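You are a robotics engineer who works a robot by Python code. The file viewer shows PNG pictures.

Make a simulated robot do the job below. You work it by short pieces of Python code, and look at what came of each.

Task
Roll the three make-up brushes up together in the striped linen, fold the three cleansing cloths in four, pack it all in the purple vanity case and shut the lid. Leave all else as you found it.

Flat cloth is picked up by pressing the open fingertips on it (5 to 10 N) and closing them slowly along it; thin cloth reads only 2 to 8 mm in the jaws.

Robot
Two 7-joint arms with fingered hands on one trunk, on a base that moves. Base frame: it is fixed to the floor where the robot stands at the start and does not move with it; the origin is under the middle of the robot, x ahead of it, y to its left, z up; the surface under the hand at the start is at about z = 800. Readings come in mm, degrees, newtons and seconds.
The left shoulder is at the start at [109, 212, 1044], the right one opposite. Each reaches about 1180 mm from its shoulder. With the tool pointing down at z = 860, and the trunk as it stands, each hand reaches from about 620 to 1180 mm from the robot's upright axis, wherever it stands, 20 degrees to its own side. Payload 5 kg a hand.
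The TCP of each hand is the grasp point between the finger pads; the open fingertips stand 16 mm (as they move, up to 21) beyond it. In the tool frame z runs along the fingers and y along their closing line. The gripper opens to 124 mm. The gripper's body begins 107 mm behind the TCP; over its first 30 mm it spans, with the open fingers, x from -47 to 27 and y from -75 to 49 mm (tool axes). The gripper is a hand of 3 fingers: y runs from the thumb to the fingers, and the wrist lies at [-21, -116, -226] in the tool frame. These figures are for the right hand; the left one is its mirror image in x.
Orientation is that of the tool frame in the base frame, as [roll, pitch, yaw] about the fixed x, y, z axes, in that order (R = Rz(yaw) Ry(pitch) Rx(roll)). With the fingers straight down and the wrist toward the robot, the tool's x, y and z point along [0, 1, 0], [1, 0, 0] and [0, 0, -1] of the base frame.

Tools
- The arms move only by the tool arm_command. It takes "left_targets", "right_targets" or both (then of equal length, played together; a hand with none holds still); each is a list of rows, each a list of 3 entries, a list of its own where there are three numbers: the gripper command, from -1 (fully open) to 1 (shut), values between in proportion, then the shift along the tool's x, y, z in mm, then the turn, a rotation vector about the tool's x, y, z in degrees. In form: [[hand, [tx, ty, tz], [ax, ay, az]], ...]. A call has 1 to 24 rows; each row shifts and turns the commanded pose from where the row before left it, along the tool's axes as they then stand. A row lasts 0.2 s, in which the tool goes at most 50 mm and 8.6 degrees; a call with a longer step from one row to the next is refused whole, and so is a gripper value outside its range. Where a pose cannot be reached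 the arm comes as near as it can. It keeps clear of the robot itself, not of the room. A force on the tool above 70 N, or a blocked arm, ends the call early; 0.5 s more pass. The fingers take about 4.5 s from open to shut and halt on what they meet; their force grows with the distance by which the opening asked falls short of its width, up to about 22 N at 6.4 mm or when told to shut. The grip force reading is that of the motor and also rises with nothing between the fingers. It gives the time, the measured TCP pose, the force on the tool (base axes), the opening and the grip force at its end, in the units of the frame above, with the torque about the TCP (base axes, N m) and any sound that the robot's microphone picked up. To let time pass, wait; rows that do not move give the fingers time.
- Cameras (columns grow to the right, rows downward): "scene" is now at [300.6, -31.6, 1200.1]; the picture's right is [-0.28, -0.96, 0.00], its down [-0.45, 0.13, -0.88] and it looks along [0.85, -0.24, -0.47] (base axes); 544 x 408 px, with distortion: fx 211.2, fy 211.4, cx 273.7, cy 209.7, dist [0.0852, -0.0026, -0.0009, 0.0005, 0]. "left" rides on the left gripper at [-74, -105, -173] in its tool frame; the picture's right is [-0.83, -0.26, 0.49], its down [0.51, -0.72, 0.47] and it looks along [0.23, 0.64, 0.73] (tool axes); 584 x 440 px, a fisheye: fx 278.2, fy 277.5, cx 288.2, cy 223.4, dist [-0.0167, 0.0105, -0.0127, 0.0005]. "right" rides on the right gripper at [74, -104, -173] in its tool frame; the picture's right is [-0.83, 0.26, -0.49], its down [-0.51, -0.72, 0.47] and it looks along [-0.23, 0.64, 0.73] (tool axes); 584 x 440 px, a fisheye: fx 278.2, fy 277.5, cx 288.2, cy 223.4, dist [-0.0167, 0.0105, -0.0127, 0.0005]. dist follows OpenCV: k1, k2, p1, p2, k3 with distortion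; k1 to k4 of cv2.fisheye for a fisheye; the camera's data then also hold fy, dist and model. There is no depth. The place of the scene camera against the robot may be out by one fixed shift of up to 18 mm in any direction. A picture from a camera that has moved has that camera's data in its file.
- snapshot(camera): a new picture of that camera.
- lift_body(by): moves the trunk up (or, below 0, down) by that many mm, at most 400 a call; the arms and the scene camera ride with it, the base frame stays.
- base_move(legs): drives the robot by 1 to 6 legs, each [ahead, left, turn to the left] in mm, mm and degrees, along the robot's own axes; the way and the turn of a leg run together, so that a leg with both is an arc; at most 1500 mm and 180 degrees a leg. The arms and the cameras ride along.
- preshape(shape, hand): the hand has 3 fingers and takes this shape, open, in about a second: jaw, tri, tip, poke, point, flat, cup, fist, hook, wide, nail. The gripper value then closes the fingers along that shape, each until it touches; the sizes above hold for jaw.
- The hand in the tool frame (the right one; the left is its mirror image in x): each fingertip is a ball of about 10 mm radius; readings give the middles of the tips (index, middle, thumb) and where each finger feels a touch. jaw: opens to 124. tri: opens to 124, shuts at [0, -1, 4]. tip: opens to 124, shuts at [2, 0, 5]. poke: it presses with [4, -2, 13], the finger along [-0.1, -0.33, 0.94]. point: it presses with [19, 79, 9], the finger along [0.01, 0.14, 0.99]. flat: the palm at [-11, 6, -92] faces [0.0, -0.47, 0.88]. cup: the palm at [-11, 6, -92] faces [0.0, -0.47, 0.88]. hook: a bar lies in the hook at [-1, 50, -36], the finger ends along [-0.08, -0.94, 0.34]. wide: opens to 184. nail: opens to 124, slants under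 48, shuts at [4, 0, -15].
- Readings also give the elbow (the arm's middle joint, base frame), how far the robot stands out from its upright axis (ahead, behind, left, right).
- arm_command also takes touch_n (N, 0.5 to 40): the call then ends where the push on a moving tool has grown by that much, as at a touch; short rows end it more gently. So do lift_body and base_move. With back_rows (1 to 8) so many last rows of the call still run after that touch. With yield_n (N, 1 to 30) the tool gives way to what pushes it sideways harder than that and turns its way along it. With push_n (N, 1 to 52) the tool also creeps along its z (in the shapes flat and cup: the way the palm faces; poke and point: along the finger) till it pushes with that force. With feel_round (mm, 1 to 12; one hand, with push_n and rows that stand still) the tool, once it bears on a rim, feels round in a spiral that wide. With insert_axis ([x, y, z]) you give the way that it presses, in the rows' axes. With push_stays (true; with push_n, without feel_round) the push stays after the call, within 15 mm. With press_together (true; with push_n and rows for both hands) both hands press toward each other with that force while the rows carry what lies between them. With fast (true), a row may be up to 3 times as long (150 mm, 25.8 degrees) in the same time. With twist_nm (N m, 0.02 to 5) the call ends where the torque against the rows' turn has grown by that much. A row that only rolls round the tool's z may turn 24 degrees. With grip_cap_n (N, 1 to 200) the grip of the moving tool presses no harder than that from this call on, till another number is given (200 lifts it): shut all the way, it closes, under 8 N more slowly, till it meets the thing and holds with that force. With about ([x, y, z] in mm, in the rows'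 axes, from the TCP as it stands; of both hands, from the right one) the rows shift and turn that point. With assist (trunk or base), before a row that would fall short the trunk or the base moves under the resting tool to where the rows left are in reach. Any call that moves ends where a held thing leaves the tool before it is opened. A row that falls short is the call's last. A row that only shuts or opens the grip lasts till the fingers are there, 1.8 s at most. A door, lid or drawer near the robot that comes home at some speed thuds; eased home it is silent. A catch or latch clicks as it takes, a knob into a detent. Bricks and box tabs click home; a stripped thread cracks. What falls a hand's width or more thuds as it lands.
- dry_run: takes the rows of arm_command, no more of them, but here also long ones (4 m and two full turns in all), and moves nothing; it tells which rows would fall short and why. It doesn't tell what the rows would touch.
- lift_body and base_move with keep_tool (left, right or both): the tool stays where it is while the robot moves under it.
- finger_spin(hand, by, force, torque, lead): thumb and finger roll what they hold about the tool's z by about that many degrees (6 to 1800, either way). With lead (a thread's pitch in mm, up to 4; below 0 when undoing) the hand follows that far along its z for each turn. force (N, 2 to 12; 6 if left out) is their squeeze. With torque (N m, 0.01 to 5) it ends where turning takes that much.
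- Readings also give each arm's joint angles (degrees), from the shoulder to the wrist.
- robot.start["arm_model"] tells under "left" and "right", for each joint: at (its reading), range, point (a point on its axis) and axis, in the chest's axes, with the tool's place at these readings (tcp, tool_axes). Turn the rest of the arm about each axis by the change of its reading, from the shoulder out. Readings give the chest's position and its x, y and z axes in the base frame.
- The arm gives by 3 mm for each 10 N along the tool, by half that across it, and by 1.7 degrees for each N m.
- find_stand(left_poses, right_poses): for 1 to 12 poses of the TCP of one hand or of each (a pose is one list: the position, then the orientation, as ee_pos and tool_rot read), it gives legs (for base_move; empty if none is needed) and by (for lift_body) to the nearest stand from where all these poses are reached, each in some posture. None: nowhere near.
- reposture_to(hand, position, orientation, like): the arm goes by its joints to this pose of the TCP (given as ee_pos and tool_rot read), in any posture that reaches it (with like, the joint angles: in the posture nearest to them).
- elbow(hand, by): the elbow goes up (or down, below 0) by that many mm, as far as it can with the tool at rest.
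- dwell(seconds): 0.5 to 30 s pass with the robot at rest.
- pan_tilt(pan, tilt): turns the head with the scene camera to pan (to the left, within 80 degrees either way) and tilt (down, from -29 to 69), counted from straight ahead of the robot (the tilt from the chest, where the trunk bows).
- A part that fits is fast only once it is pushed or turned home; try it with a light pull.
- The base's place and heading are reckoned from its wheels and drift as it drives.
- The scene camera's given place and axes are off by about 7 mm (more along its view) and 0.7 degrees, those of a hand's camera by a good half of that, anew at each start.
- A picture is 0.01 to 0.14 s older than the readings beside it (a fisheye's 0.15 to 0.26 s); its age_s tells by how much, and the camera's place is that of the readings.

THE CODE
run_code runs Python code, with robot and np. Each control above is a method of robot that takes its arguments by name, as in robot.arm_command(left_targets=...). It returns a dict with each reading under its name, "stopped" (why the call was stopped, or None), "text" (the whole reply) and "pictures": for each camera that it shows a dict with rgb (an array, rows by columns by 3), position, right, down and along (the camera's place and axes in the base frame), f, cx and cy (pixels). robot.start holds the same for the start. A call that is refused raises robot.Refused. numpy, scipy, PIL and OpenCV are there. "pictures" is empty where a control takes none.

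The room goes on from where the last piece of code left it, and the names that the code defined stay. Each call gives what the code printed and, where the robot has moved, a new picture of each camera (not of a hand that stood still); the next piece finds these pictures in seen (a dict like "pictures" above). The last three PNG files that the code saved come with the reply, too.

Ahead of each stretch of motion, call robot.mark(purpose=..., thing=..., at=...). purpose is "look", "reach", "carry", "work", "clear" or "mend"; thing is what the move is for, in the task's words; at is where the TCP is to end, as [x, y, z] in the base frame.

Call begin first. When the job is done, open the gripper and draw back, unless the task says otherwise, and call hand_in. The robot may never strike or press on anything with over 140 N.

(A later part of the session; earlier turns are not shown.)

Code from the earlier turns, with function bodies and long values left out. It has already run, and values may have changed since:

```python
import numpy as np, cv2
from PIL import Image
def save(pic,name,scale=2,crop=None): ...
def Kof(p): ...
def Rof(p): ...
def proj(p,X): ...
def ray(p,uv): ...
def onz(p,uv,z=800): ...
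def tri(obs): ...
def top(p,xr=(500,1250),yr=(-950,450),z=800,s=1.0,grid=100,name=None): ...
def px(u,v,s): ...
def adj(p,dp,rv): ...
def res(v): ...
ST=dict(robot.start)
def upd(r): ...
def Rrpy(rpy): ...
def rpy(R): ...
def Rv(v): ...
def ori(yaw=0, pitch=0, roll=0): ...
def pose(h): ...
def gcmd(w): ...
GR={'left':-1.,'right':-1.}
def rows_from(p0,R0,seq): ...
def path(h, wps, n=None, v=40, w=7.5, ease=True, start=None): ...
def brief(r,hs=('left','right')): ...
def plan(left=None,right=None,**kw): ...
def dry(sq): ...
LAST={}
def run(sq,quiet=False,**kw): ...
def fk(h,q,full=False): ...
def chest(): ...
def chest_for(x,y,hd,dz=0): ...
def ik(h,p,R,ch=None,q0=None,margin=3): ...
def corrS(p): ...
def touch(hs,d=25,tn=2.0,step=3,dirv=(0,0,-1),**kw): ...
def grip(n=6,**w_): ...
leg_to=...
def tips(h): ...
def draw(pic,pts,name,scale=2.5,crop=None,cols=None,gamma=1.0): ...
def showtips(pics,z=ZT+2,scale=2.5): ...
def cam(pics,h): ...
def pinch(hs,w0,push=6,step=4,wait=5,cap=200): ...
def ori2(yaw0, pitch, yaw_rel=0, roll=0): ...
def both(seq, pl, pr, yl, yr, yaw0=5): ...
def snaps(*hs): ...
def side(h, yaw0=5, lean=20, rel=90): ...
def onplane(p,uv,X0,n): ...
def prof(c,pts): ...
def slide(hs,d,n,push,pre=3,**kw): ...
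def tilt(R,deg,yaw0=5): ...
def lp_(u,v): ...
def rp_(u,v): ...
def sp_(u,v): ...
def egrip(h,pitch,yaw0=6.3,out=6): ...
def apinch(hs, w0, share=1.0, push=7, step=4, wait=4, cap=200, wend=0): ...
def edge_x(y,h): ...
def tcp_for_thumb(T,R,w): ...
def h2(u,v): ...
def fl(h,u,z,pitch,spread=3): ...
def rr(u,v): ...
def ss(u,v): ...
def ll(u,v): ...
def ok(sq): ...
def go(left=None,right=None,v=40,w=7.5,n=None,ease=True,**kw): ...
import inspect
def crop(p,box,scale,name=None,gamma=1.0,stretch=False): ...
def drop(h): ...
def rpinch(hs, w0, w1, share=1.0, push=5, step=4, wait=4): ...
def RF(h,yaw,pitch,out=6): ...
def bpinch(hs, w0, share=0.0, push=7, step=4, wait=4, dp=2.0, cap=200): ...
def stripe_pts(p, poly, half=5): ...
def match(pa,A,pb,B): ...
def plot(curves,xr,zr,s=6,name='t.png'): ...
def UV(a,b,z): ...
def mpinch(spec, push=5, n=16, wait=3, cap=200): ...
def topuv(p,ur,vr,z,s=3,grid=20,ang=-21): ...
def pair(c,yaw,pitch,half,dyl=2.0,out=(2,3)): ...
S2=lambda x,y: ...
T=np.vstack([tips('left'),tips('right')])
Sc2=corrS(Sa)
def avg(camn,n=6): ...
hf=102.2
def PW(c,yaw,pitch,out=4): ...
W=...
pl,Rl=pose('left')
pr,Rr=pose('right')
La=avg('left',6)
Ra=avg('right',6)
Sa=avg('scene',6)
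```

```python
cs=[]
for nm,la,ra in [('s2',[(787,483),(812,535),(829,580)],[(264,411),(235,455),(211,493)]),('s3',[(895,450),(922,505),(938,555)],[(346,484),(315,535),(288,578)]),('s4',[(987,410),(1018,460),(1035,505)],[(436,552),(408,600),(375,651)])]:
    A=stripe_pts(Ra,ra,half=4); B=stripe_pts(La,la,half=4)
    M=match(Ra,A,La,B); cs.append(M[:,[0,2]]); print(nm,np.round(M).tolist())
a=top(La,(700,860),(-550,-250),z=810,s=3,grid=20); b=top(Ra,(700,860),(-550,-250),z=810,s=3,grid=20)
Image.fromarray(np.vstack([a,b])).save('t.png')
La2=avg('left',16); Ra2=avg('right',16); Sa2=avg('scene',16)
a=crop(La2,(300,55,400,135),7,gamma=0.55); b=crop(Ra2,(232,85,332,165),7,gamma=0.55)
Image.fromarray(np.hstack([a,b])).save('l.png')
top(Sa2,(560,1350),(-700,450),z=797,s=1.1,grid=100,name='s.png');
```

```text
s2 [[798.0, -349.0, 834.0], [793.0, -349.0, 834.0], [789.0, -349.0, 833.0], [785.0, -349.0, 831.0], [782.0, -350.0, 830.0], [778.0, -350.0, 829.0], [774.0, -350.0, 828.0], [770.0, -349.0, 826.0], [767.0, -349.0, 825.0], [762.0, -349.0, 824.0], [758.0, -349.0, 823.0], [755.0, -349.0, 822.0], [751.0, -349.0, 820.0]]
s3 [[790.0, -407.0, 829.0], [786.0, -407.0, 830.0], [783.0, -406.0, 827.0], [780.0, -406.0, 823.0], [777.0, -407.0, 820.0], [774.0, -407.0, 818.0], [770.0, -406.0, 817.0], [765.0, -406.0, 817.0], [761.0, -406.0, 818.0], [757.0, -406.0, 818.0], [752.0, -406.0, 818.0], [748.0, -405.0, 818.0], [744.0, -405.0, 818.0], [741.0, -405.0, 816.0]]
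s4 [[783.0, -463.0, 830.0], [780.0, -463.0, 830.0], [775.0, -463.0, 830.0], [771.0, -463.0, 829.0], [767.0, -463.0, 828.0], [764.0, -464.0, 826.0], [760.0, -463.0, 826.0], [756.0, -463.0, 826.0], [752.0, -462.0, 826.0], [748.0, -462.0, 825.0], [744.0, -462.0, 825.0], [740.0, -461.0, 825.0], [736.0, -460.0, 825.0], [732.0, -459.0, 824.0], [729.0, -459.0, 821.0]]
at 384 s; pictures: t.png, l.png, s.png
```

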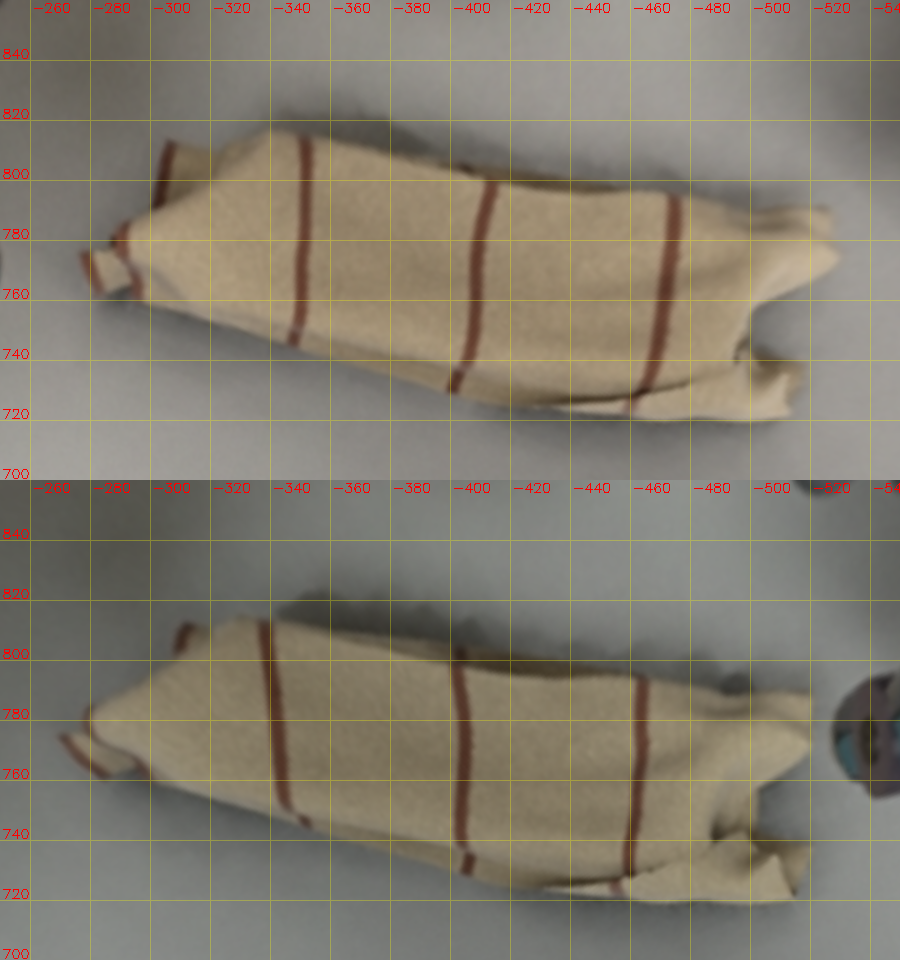

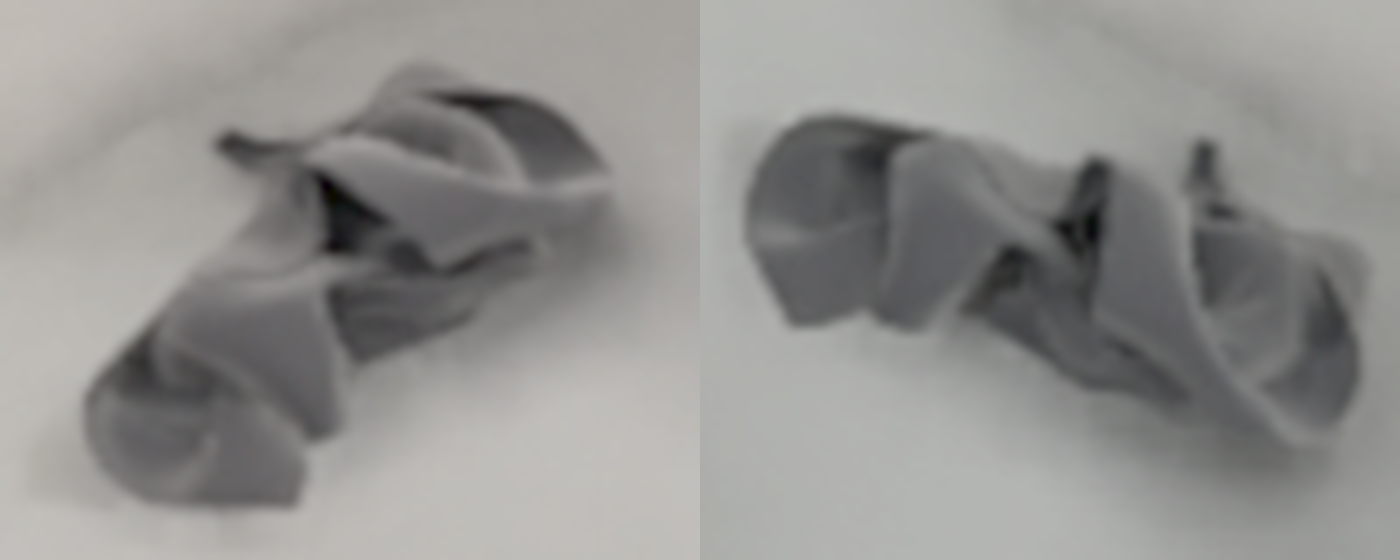

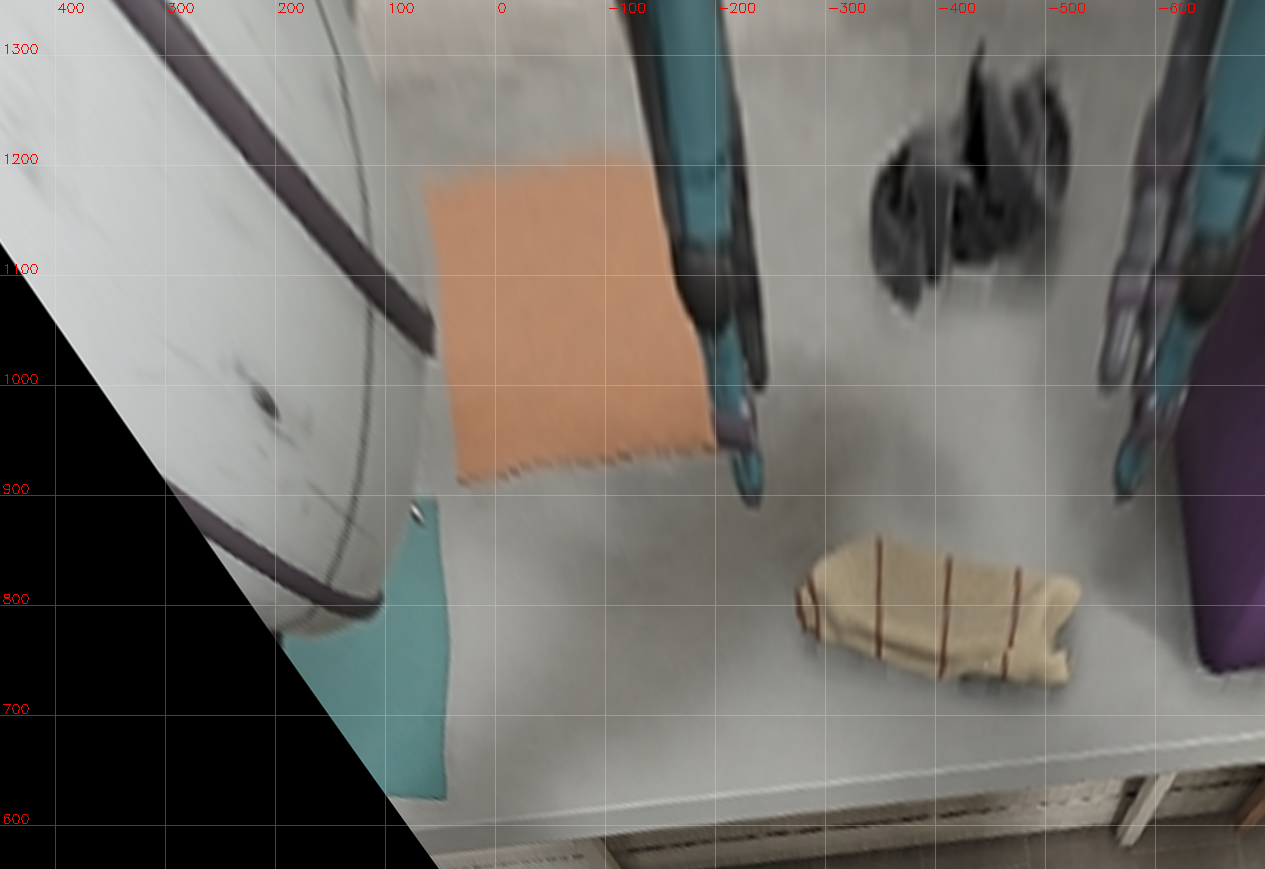

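```python
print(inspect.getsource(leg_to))
print(ST['robot x, y, heading'])
ch=chest_for(70,-130,7)
for h,p_,R_ in [('left',(1042,15,812),ori(7,2)),('right',(1068,-198,812),ori(7,2)),('left',(830,-10,815),ori(7,20)),('right',(856,-222,815),ori(7,20)),('right',(910,-110,812),ori(97,2)),('right',(870,-530,815),ori(7,15)),('right',(1100,-400,830),ori(-10,10))]:
    q,e,a,pts=ik(h,p_,R_,ch); print(h,p_,np.round(q),round(e,1),round(a,1),np.round(pts[3]))
```

```text
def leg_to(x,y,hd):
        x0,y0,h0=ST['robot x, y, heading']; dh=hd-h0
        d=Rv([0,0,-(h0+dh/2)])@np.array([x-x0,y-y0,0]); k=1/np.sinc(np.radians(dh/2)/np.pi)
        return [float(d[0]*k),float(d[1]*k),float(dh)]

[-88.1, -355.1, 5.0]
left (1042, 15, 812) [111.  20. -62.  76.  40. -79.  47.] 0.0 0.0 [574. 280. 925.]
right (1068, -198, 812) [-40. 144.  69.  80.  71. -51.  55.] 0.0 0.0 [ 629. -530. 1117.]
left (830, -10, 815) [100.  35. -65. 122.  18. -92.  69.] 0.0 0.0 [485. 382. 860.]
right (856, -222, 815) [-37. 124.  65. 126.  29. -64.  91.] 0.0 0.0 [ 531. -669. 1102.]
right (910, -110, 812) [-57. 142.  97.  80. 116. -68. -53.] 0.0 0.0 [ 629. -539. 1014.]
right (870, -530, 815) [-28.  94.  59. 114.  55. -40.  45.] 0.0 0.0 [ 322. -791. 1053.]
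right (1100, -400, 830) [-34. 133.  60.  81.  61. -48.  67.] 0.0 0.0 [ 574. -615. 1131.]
at 384 s; pictures: none, as the robot has not moved
```

```python
import inspect
p=avg('scene',3)
save(p,'s.png',2)
```

```text
at 384 s; pictures: s.png
```

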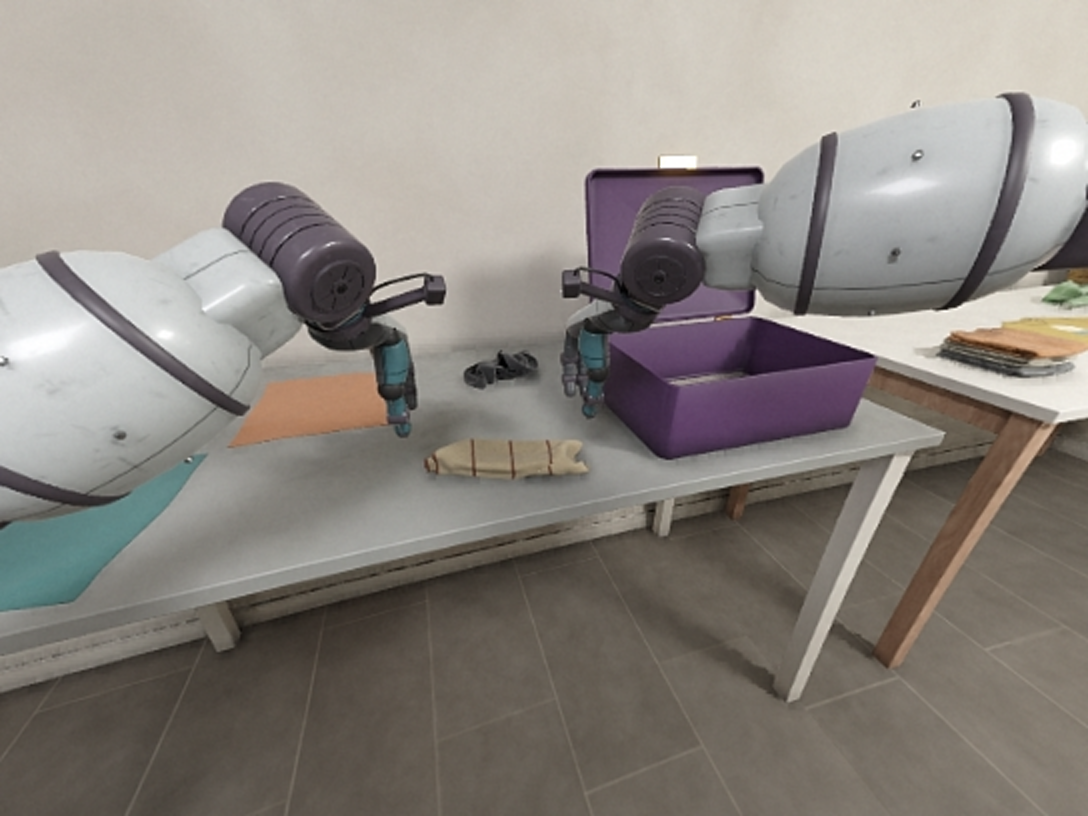

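```python
p=avg('scene',10)
crop(p,(215,150,385,215),6,'a.png',gamma=0.7)
pl=avg('left',6); pr=avg('right',6)
save(pl,'l.png',2); save(pr,'r.png',2)
```

```text
at 384 s; pictures: a.png, l.png, r.png
```

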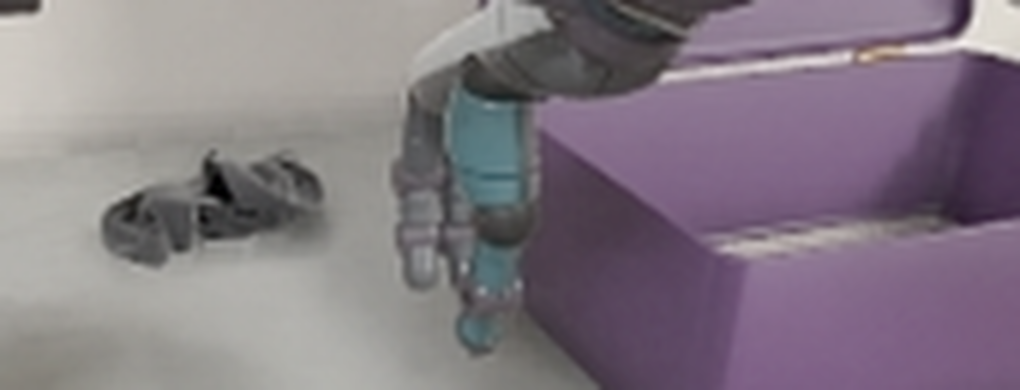

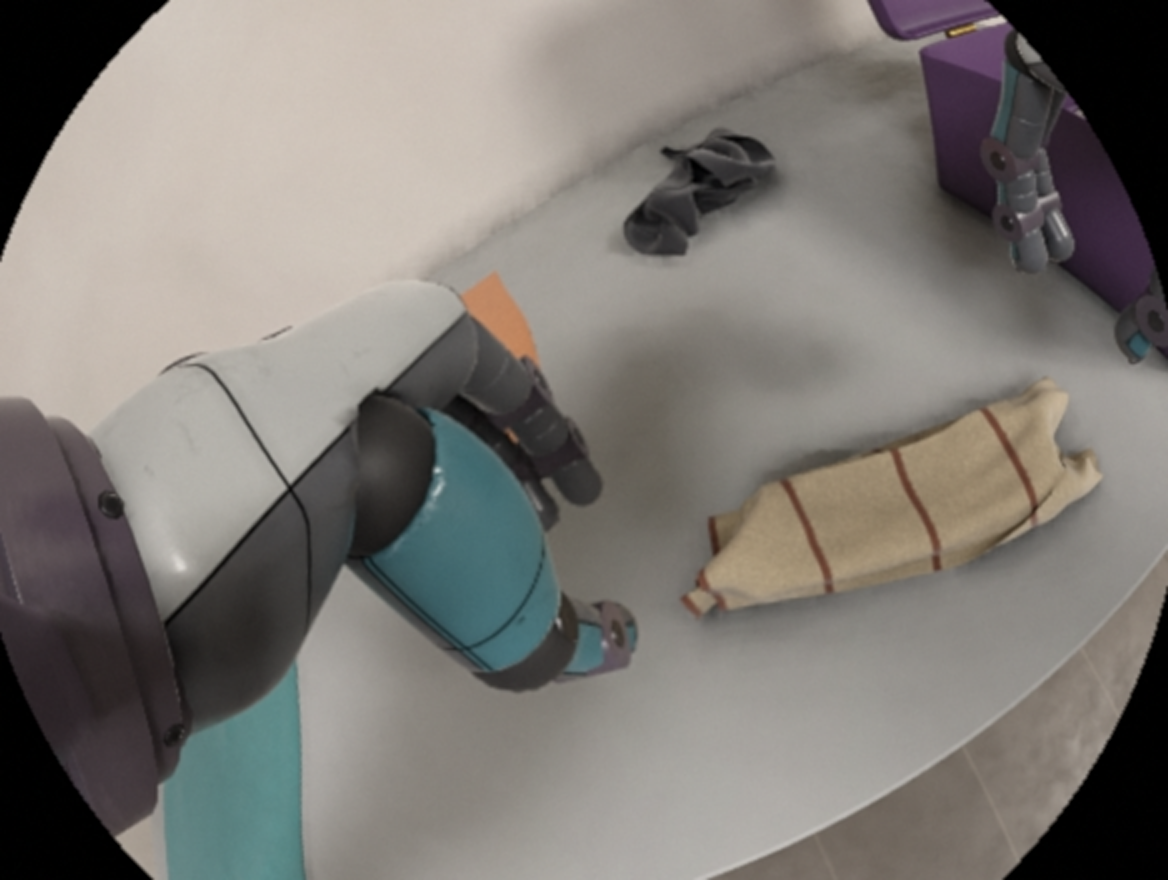

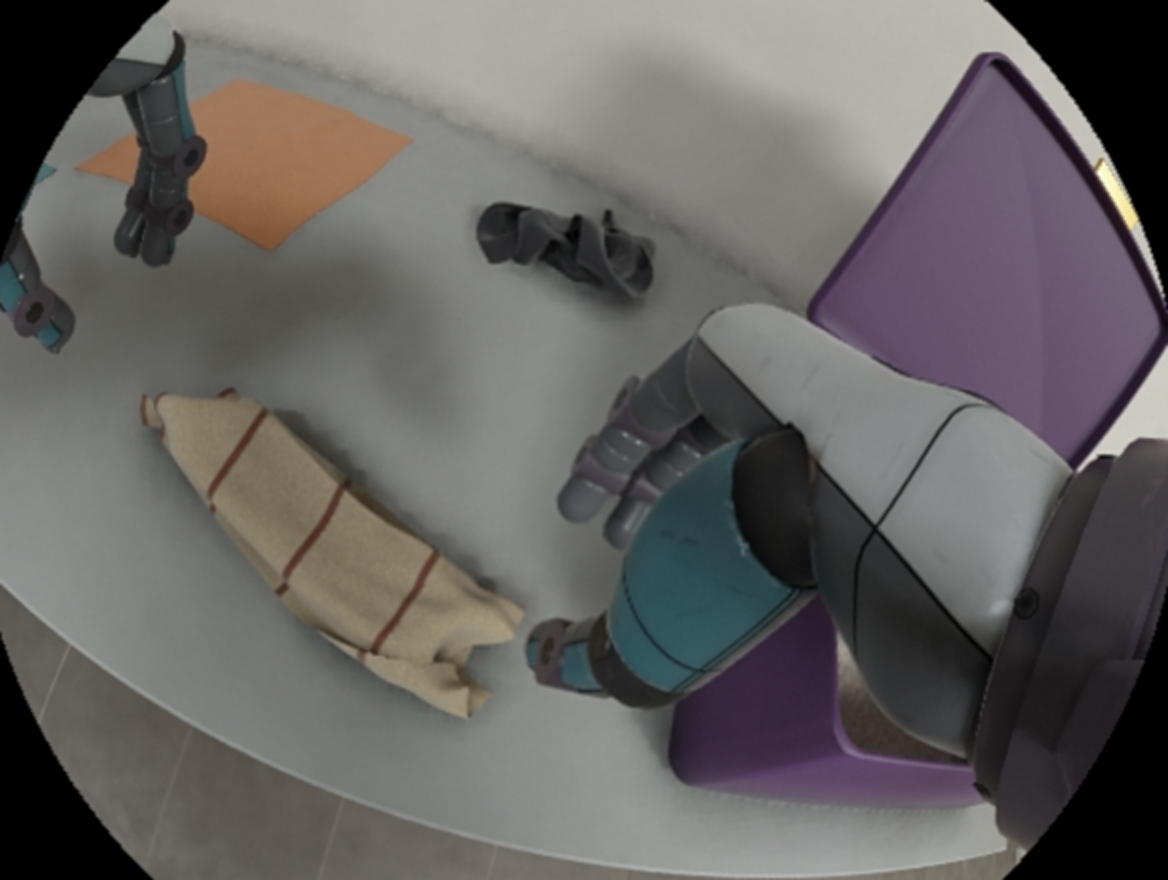

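```python
robot.mark(purpose='reach',thing='orange cleansing cloth',at=[1042,15,815])
r=upd(robot.base_move(legs=[leg_to(70,-130,7)])); brief(r); print(ST['robot x, y, heading'])
ps=avg('scene',5); pl=avg('left',4); pr=avg('right',4)
ims=[top(q,(780,1300),(-420,200),z=798,s=1.0,grid=50) for q in (ps,pl,pr)]
Image.fromarray(np.hstack(ims)).save('t.png')
```

```text
t 387.0 stopped: None
  left [920.0, 7.1, 902.0] [177.7, 4.1, 95.5] F [0.3, -0.3, 0.0] w 43.9 gf 0.1 elb [543.1, 347.0, 933.1]
  right [934.0, -251.8, 901.8] [178.4, -4.2, 95.5] F [-0.3, -0.2, -0.1] w 42.5 gf 0.1 elb [537.9, -642.0, 1172.7]
[70.2, -128.5, 7.7]
at 387 s; pictures: scene, right, left, t.png
```

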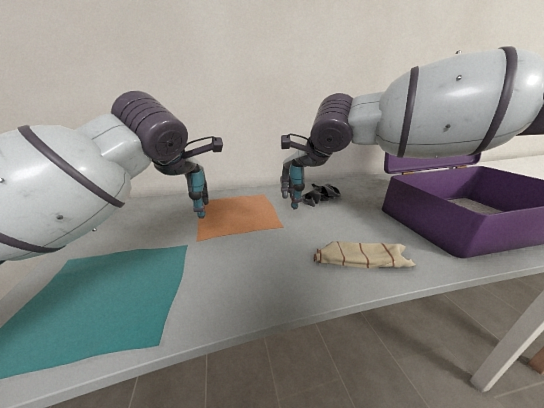

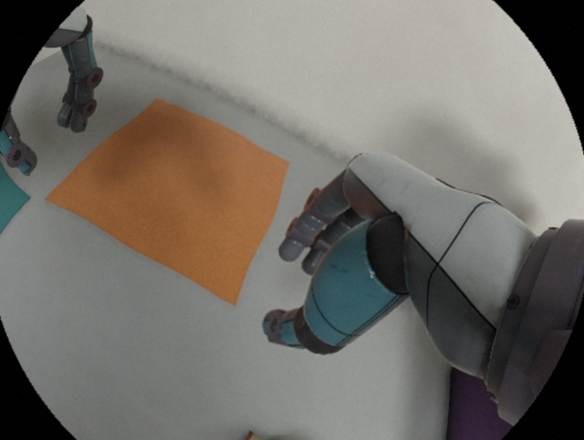

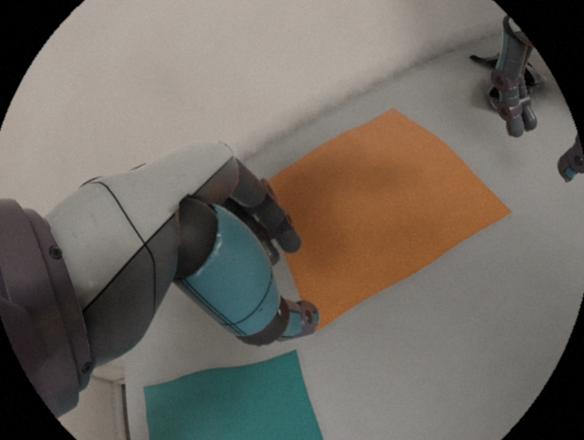

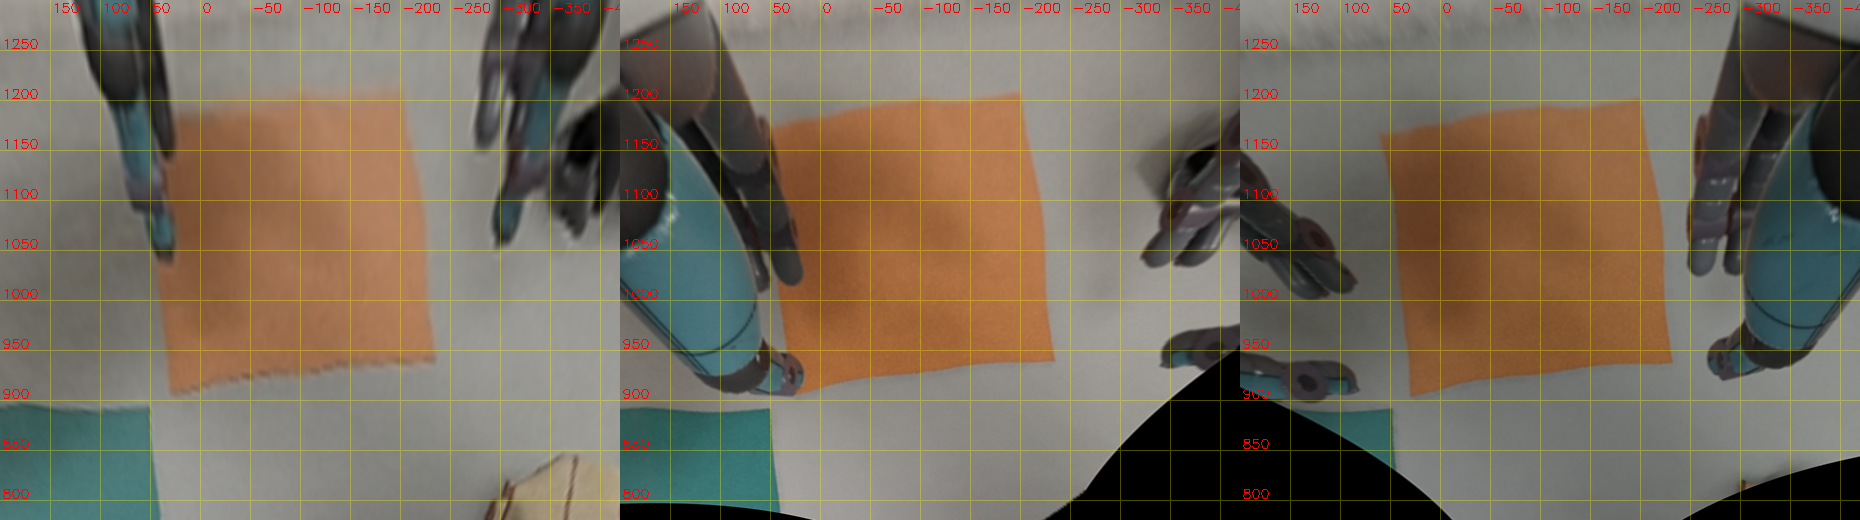

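```python
Ro=ori(7.4,1.5)
PL=np.array([1042,17,824.]); PR=np.array([1070,-190,824.])
robot.mark(purpose='reach',thing='orange cleansing cloth',at=[1042,17,814])
go(left=[(PL+[-25,0,40],Ro,gcmd(56)),(PL,Ro)],right=[(PR+[-25,-8,40],Ro,gcmd(56)),(PR,Ro)])
r=touch(['left','right'],d=16,tn=2.0)
print(tips('left'),tips('right'))
pl=cam(snaps('left'),'left'); pr=cam(snaps('right'),'right')
```

```text
t 388.7 stopped: None
  left [1042.2, 17.1, 825.3] [178.3, 0.0, 97.2] F [0.0, -0.2, 0.3] w 54.0 gf 0.0 elb [578.0, 279.9, 928.0]
  right [1069.6, -190.6, 824.2] [178.5, 0.0, 97.3] F [-0.2, -0.1, 0.4] w 53.6 gf 0.1 elb [631.0, -518.0, 1142.9]
t 390.4 stopped: stopped in row 6 (right hand): the force on the tool changed by as much as was asked; the commanded pose now lies on the row's line, as far along as the tool got
  left [1042.0, 16.6, 812.9] [178.3, 0.0, 97.3] F [0.1, -0.2, -0.1] w 54.2 gf 0.0 elb [575.9, 280.1, 921.0]
  right [1069.6, -190.1, 814.2] [178.5, -0.1, 97.3] F [-0.1, -0.1, 0.0] w 54.0 gf 0.0 elb [632.0, -516.1, 1139.1]
[[1081.6   13.3  809. ]
 [1078.1   36.7  808.7]
 [1004.4   11.8  808.8]] [[1105.5 -176.2  810.4]
 [1108.7 -201.4  809.8]
 [1032.4 -194.9  809.2]]
at 390 s; pictures: scene, right, left
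```

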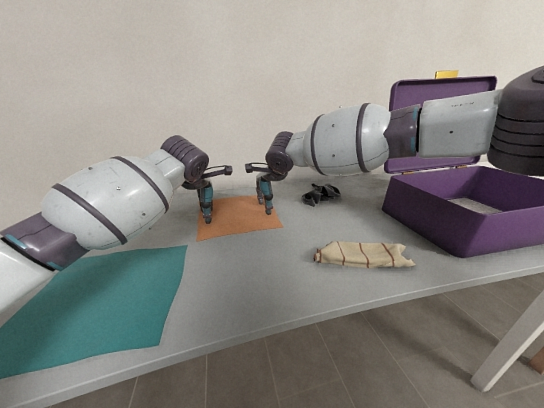

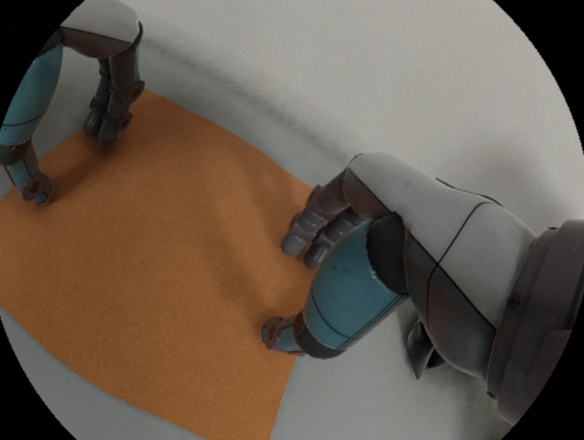

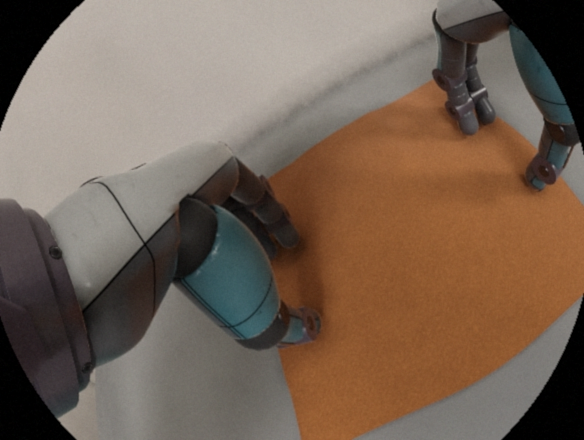

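```python
robot.mark(purpose='work',thing='orange cleansing cloth',at=[1042,17,812])
r=bpinch(['left','right'],54,push=7,wait=3,dp=2)
pl=cam(snaps('left'),'left'); pr=cam(snaps('right'),'right')
ims=[top(q,(850,1250),(-300,130),z=798,s=1.6,grid=50) for q in (pl,pr)]
Image.fromarray(np.hstack(ims)).save('t.png')
```

```text
t 394.9 stopped: None
  left [1041.6, 16.4, 809.6] [176.5, 0.4, 97.4] F [-0.1, -1.0, 6.2] w 4.5 gf 21.9 elb [572.0, 284.2, 914.1]
  right [1068.8, -189.7, 813.1] [176.5, 0.1, 97.4] F [0.7, 1.6, 6.5] w 0.0 gf 21.9 elb [631.0, -519.8, 1138.9]
[[-7.5, 9.2, 3.4], [15.7, 8.9, 3.3], [-0.6, -3.4, 1.4]] None
[[10.1, 0.2, 4.0], [-15.0, -1.1, 3.1], [-2.9, -8.2, 3.5]] None
at 395 s; pictures: scene, right, left, t.png
```

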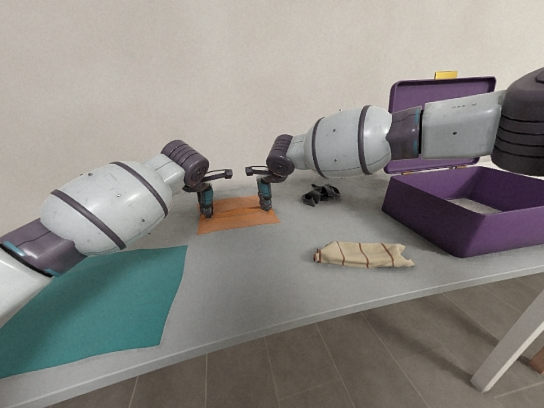

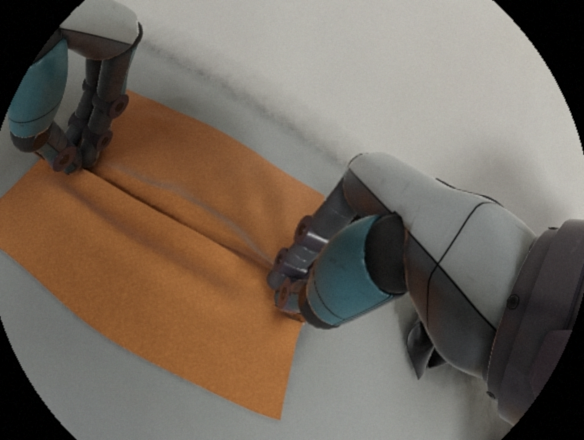

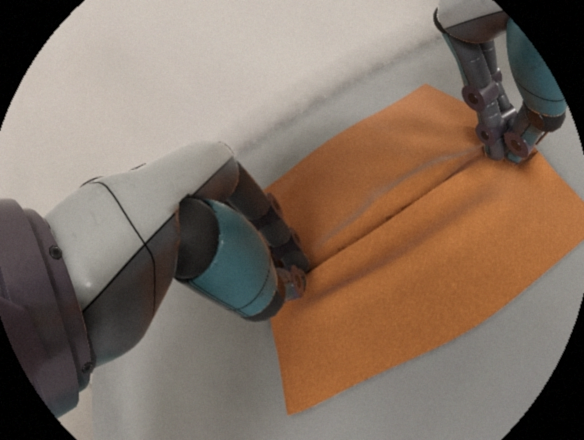

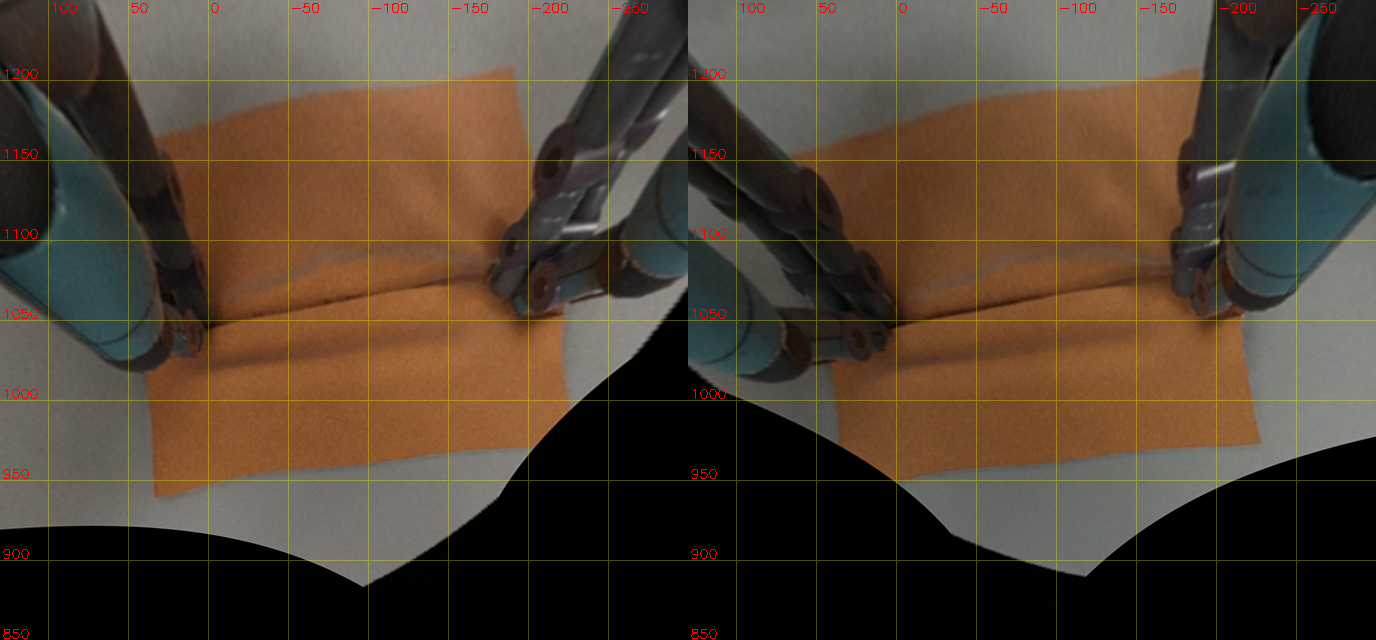

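```python
pl=avg('left',8); pr=avg('right',8)
a=crop(pl,(400,90,560,210),5,gamma=0.7); b=crop(pr,(20,100,180,220),5,gamma=0.7)
Image.fromarray(np.hstack([a,b])).save('a.png')
a=crop(pl,(230,200,390,340),5,gamma=0.7); b=crop(pr,(190,200,350,340),5,gamma=0.7)
Image.fromarray(np.hstack([a,b])).save('b.png')
print(LAST['r']['text'])
```

```text
t: 394.9
left_ee_pos: [1041.6, 16.4, 809.6]
left_tool_rot: [176.5, 0.4, 97.4]
left_wrist_force: [-0.1, -1.0, 6.2]
left_mean force: [-0.12, -1.08, 7.86]
left_ft_torque: [-0.02, 0.03, 0.01]
left_gripper_width: 4.5
left_grip_force: 21.9
left_shape: jaw
left_fingertips: [[-7.5, 9.2, 3.4], [15.7, 8.9, 3.3], [-0.6, -3.4, 1.4]]
left_joint angles: [110.3, 19.6, -61.6, 76.7, 37.5, -78.9, 48.1]
left_elbow: [572.0, 284.2, 914.1]
right_ee_pos: [1068.8, -189.7, 813.1]
right_tool_rot: [176.5, 0.1, 97.4]
right_wrist_force: [0.7, 1.6, 6.5]
right_mean force: [-0.21, 1.25, 5.61]
right_ft_torque: [0.03, -0.01, 0.0]
right_gripper_width: 0.0
right_grip_force: 21.9
right_shape: jaw
right_fingertips: [[10.1, 0.2, 4.0], [-15.0, -1.1, 3.1], [-2.9, -8.2, 3.5]]
right_joint angles: [-35.4, 144.7, 61.9, 81.0, 71.6, -47.1, 58.2]
right_elbow: [631.0, -519.8, 1138.9]
left joints allow a turn about the tool's z of: [100.0, -100.0]
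right joints allow a turn about the tool's z of: [30.0, -70.0]
trunk travel left (down, up): [-230.0, 334.0]
robot x, y, heading: [70.3, -128.4, 7.7]
stands out: [1040.0, 300.0, 440.0, 560.0]
chest position: [159.5, -115.8, 1053.6]
chest axes: [[0.7778, 0.1022, -0.6201], [-0.1305, 0.9915, -0.0002], [0.6148, 0.0811, 0.7845]]
head pan, tilt: [-16.1, 27.8]
at 395 s; pictures: a.png, b.png
```

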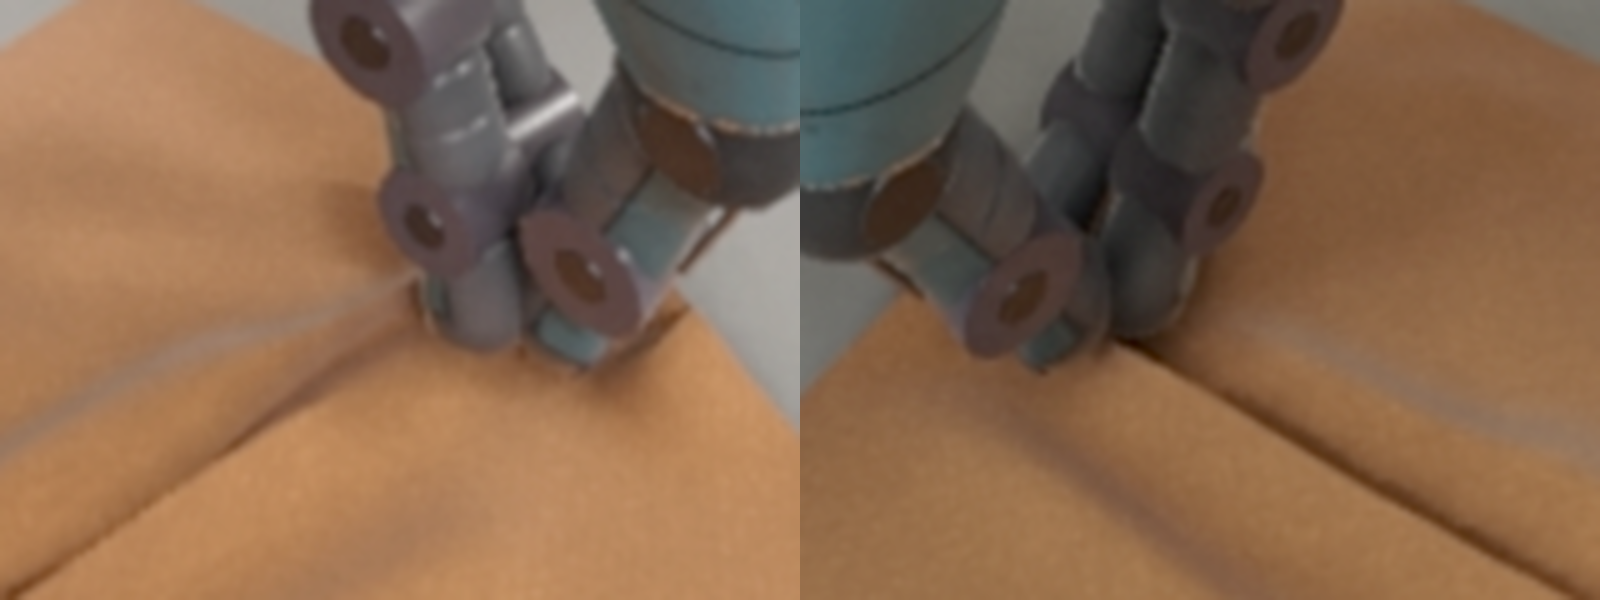

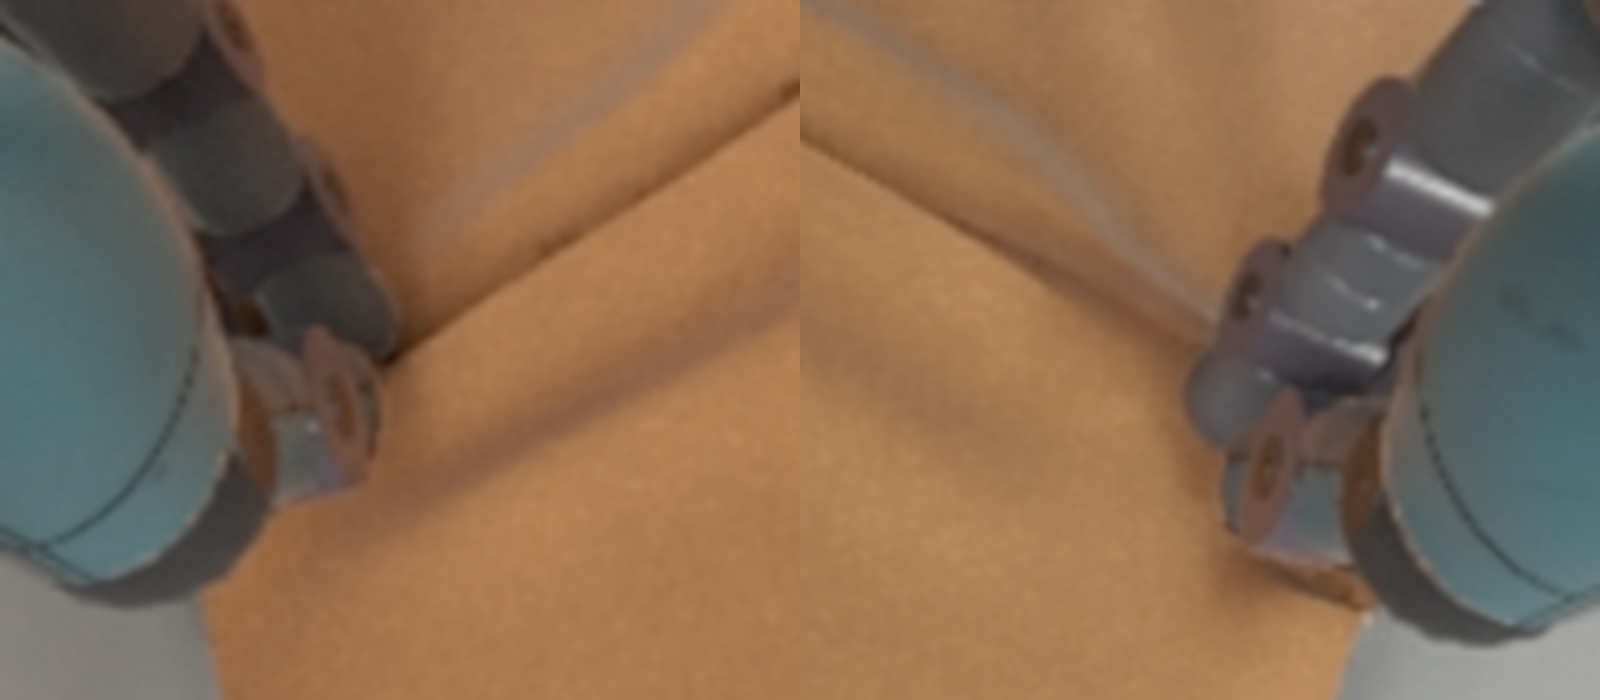

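```python
robot.mark(purpose='mend',thing='orange cleansing cloth',at=[1042,17,812])
sq={}
ws=list(np.linspace(12,62,11))+[62]*3
for h in ('left','right'):
    p_,R_=pose(h); s=[]
    for i,x in enumerate(ws):
        f=min(1,(i+1)/8)
        s.append((p_,ori(7.4,3.5-2.4*f),gcmd(x)))
    sq[h]=s
r=run(sq,push_n=6)
for h in ('left','right'): print(h,r[h+'_fingertips'],r.get(h+'_touch'),r[h+'_ft_torque'],r.get(h+'_mean force'),tips(h))
pl=cam(snaps('left'),'left'); pr=cam(snaps('right'),'right')
ims=[top(q,(850,1250),(-300,130),z=798,s=1.6,grid=50) for q in (pl,pr)]
Image.fromarray(np.hstack(ims)).save('t.png')
```

```text
t 398.6 stopped: None
  left [1041.0, 17.2, 811.8] [179.1, -0.4, 97.3] F [-0.4, 0.6, 5.6] w 62.9 gf 0.0 elb [577.0, 276.0, 921.0]
  right [1069.4, -189.4, 813.7] [178.9, -0.3, 97.3] F [1.3, 0.0, 5.0] w 59.3 gf 0.0 elb [633.9, -514.1, 1139.0]
left [[-8.7, 39.2, 5.3], [15.9, 40.4, 4.6], [0.4, -44.8, 3.5]] [None, None, [-5.2, -49.3, 16.1]] [-0.04, 0.26, -0.04] [0.55, 0.66, 4.57] [[1081.1   13.6  807.1]
 [1079.1   38.1  807.9]
 [ 996.6   11.9  807.6]]
right [[8.8, 39.8, 4.4], [-15.1, 40.0, 5.7], [0.2, -41.2, 3.7]] None [0.0, 0.22, 0.02] [0.9, 0.29, 6.45] [[1107.8 -175.6  810.1]
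 [1111.1 -199.3  808.7]
 [1028.6 -194.4  809.2]]
at 399 s; pictures: scene, right, left, t.png
```

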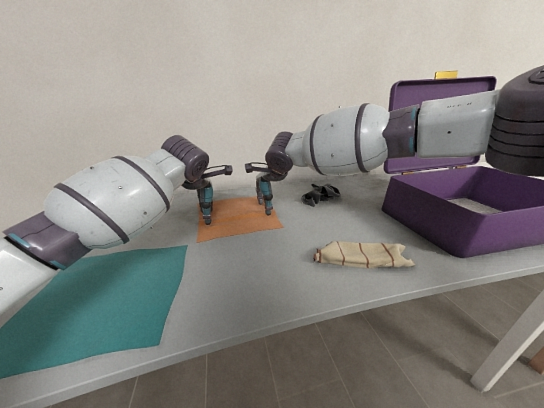

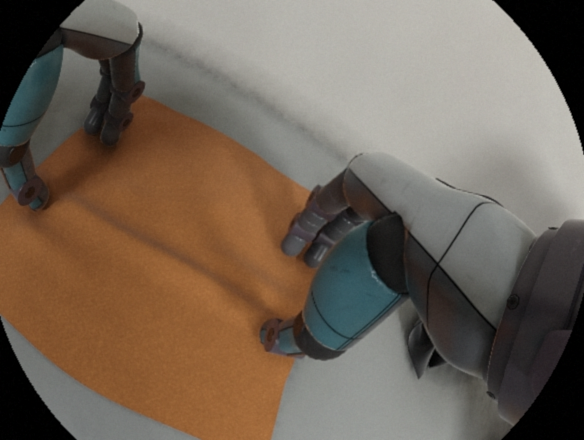

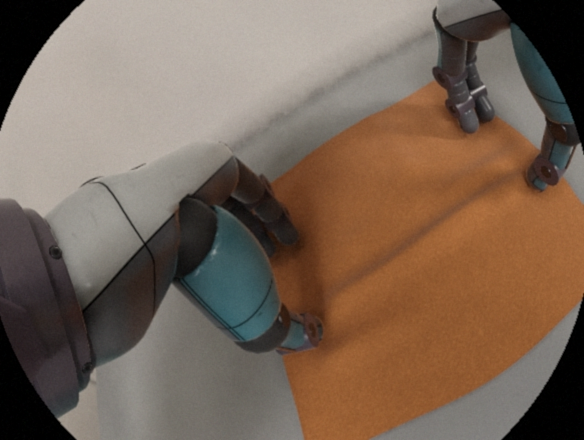

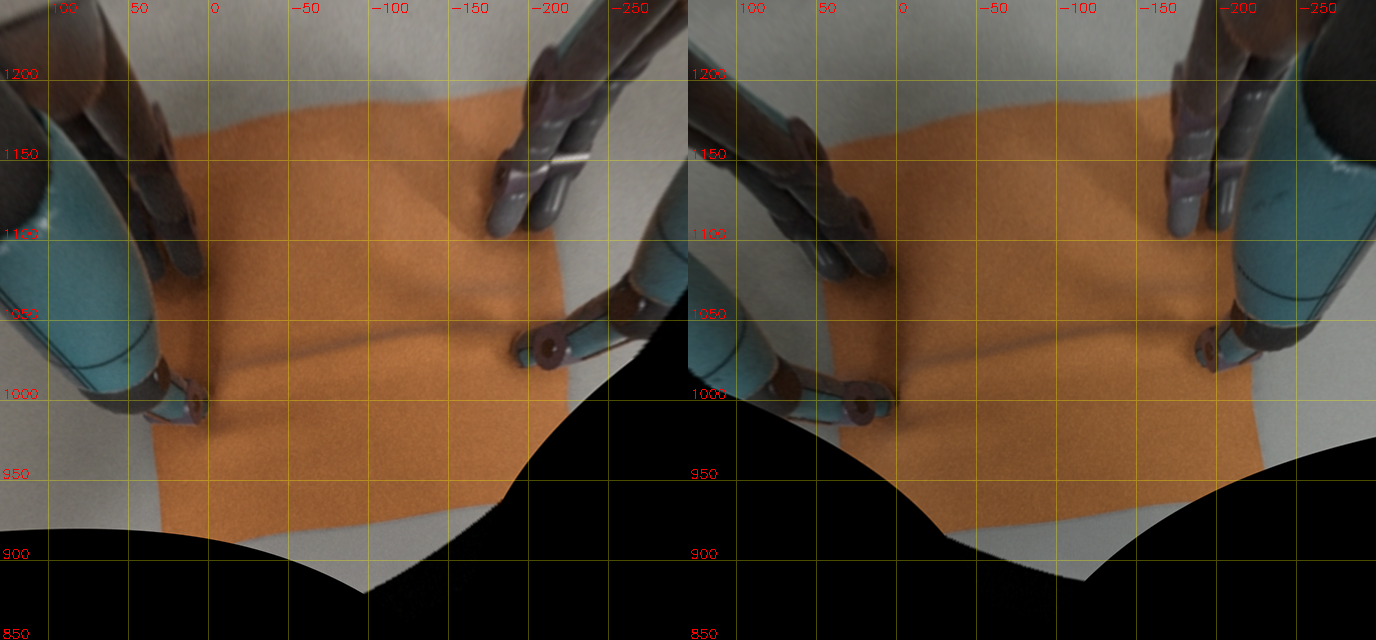

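```python
def lever(h,r):
    # where along the closing line the load acts (mm from the TCP; + toward the fingers), and across it
    p_,R_=pose(h); F=np.array(r.get(h+'_mean force') or r[h+'_wrist_force']); T=np.array(r[h+'_ft_torque'])*1000
    Ft=R_.T@F; Tt=R_.T@T; z=15.
    y=(Tt[0]+z*Ft[1])/Ft[2]; x=(z*Ft[0]-Tt[1])/Ft[2]
    return round(float(y),1),round(float(x),1),round(float(-Ft[2]),1)
print([lever(h,r) for h in ('left','right')])
sq={h:[(pose(h)[0],ori(7.4,pp),GR[h]) for pp in (0.2,-0.6,-0.6,-0.6,-0.6)] for h in ('left','right')}
r=run(sq,push_n=7)
for h in ('left','right'): print(h,r[h+'_fingertips'],r.get(h+'_touch'),r[h+'_ft_torque'],r.get(h+'_mean force'),lever(h,r))
```

```text
[(-60.0, -3.6, 4.6), (-36.4, 3.9, 6.4)]
t 400.1 stopped: None
  left [1041.3, 17.4, 810.9] [179.8, -0.1, 97.5] F [-0.2, 0.7, 7.2] w 61.2 gf 0.0 elb [578.0, 274.0, 921.0]
  right [1069.3, -189.6, 813.0] [-179.8, 0.2, 97.3] F [-0.4, 0.0, 8.1] w 63.4 gf 0.0 elb [636.1, -509.3, 1139.0]
left [[-8.7, 39.2, 5.3], [15.0, 39.5, 5.2], [-0.7, -42.1, 3.4]] [None, None, [-4.9, -47.1, 16.4]] [0.12, -0.11, 0.04] [-0.8, 0.59, 6.28] (21.5, 15.0, 6.3)
right [[7.8, 39.3, 5.0], [-15.1, 40.0, 5.7], [0.3, -43.7, 4.0]] None [-0.09, -0.05, -0.02] [0.31, 0.19, 6.86] (4.9, -14.2, 6.9)
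at 400 s; pictures: scene, right
```

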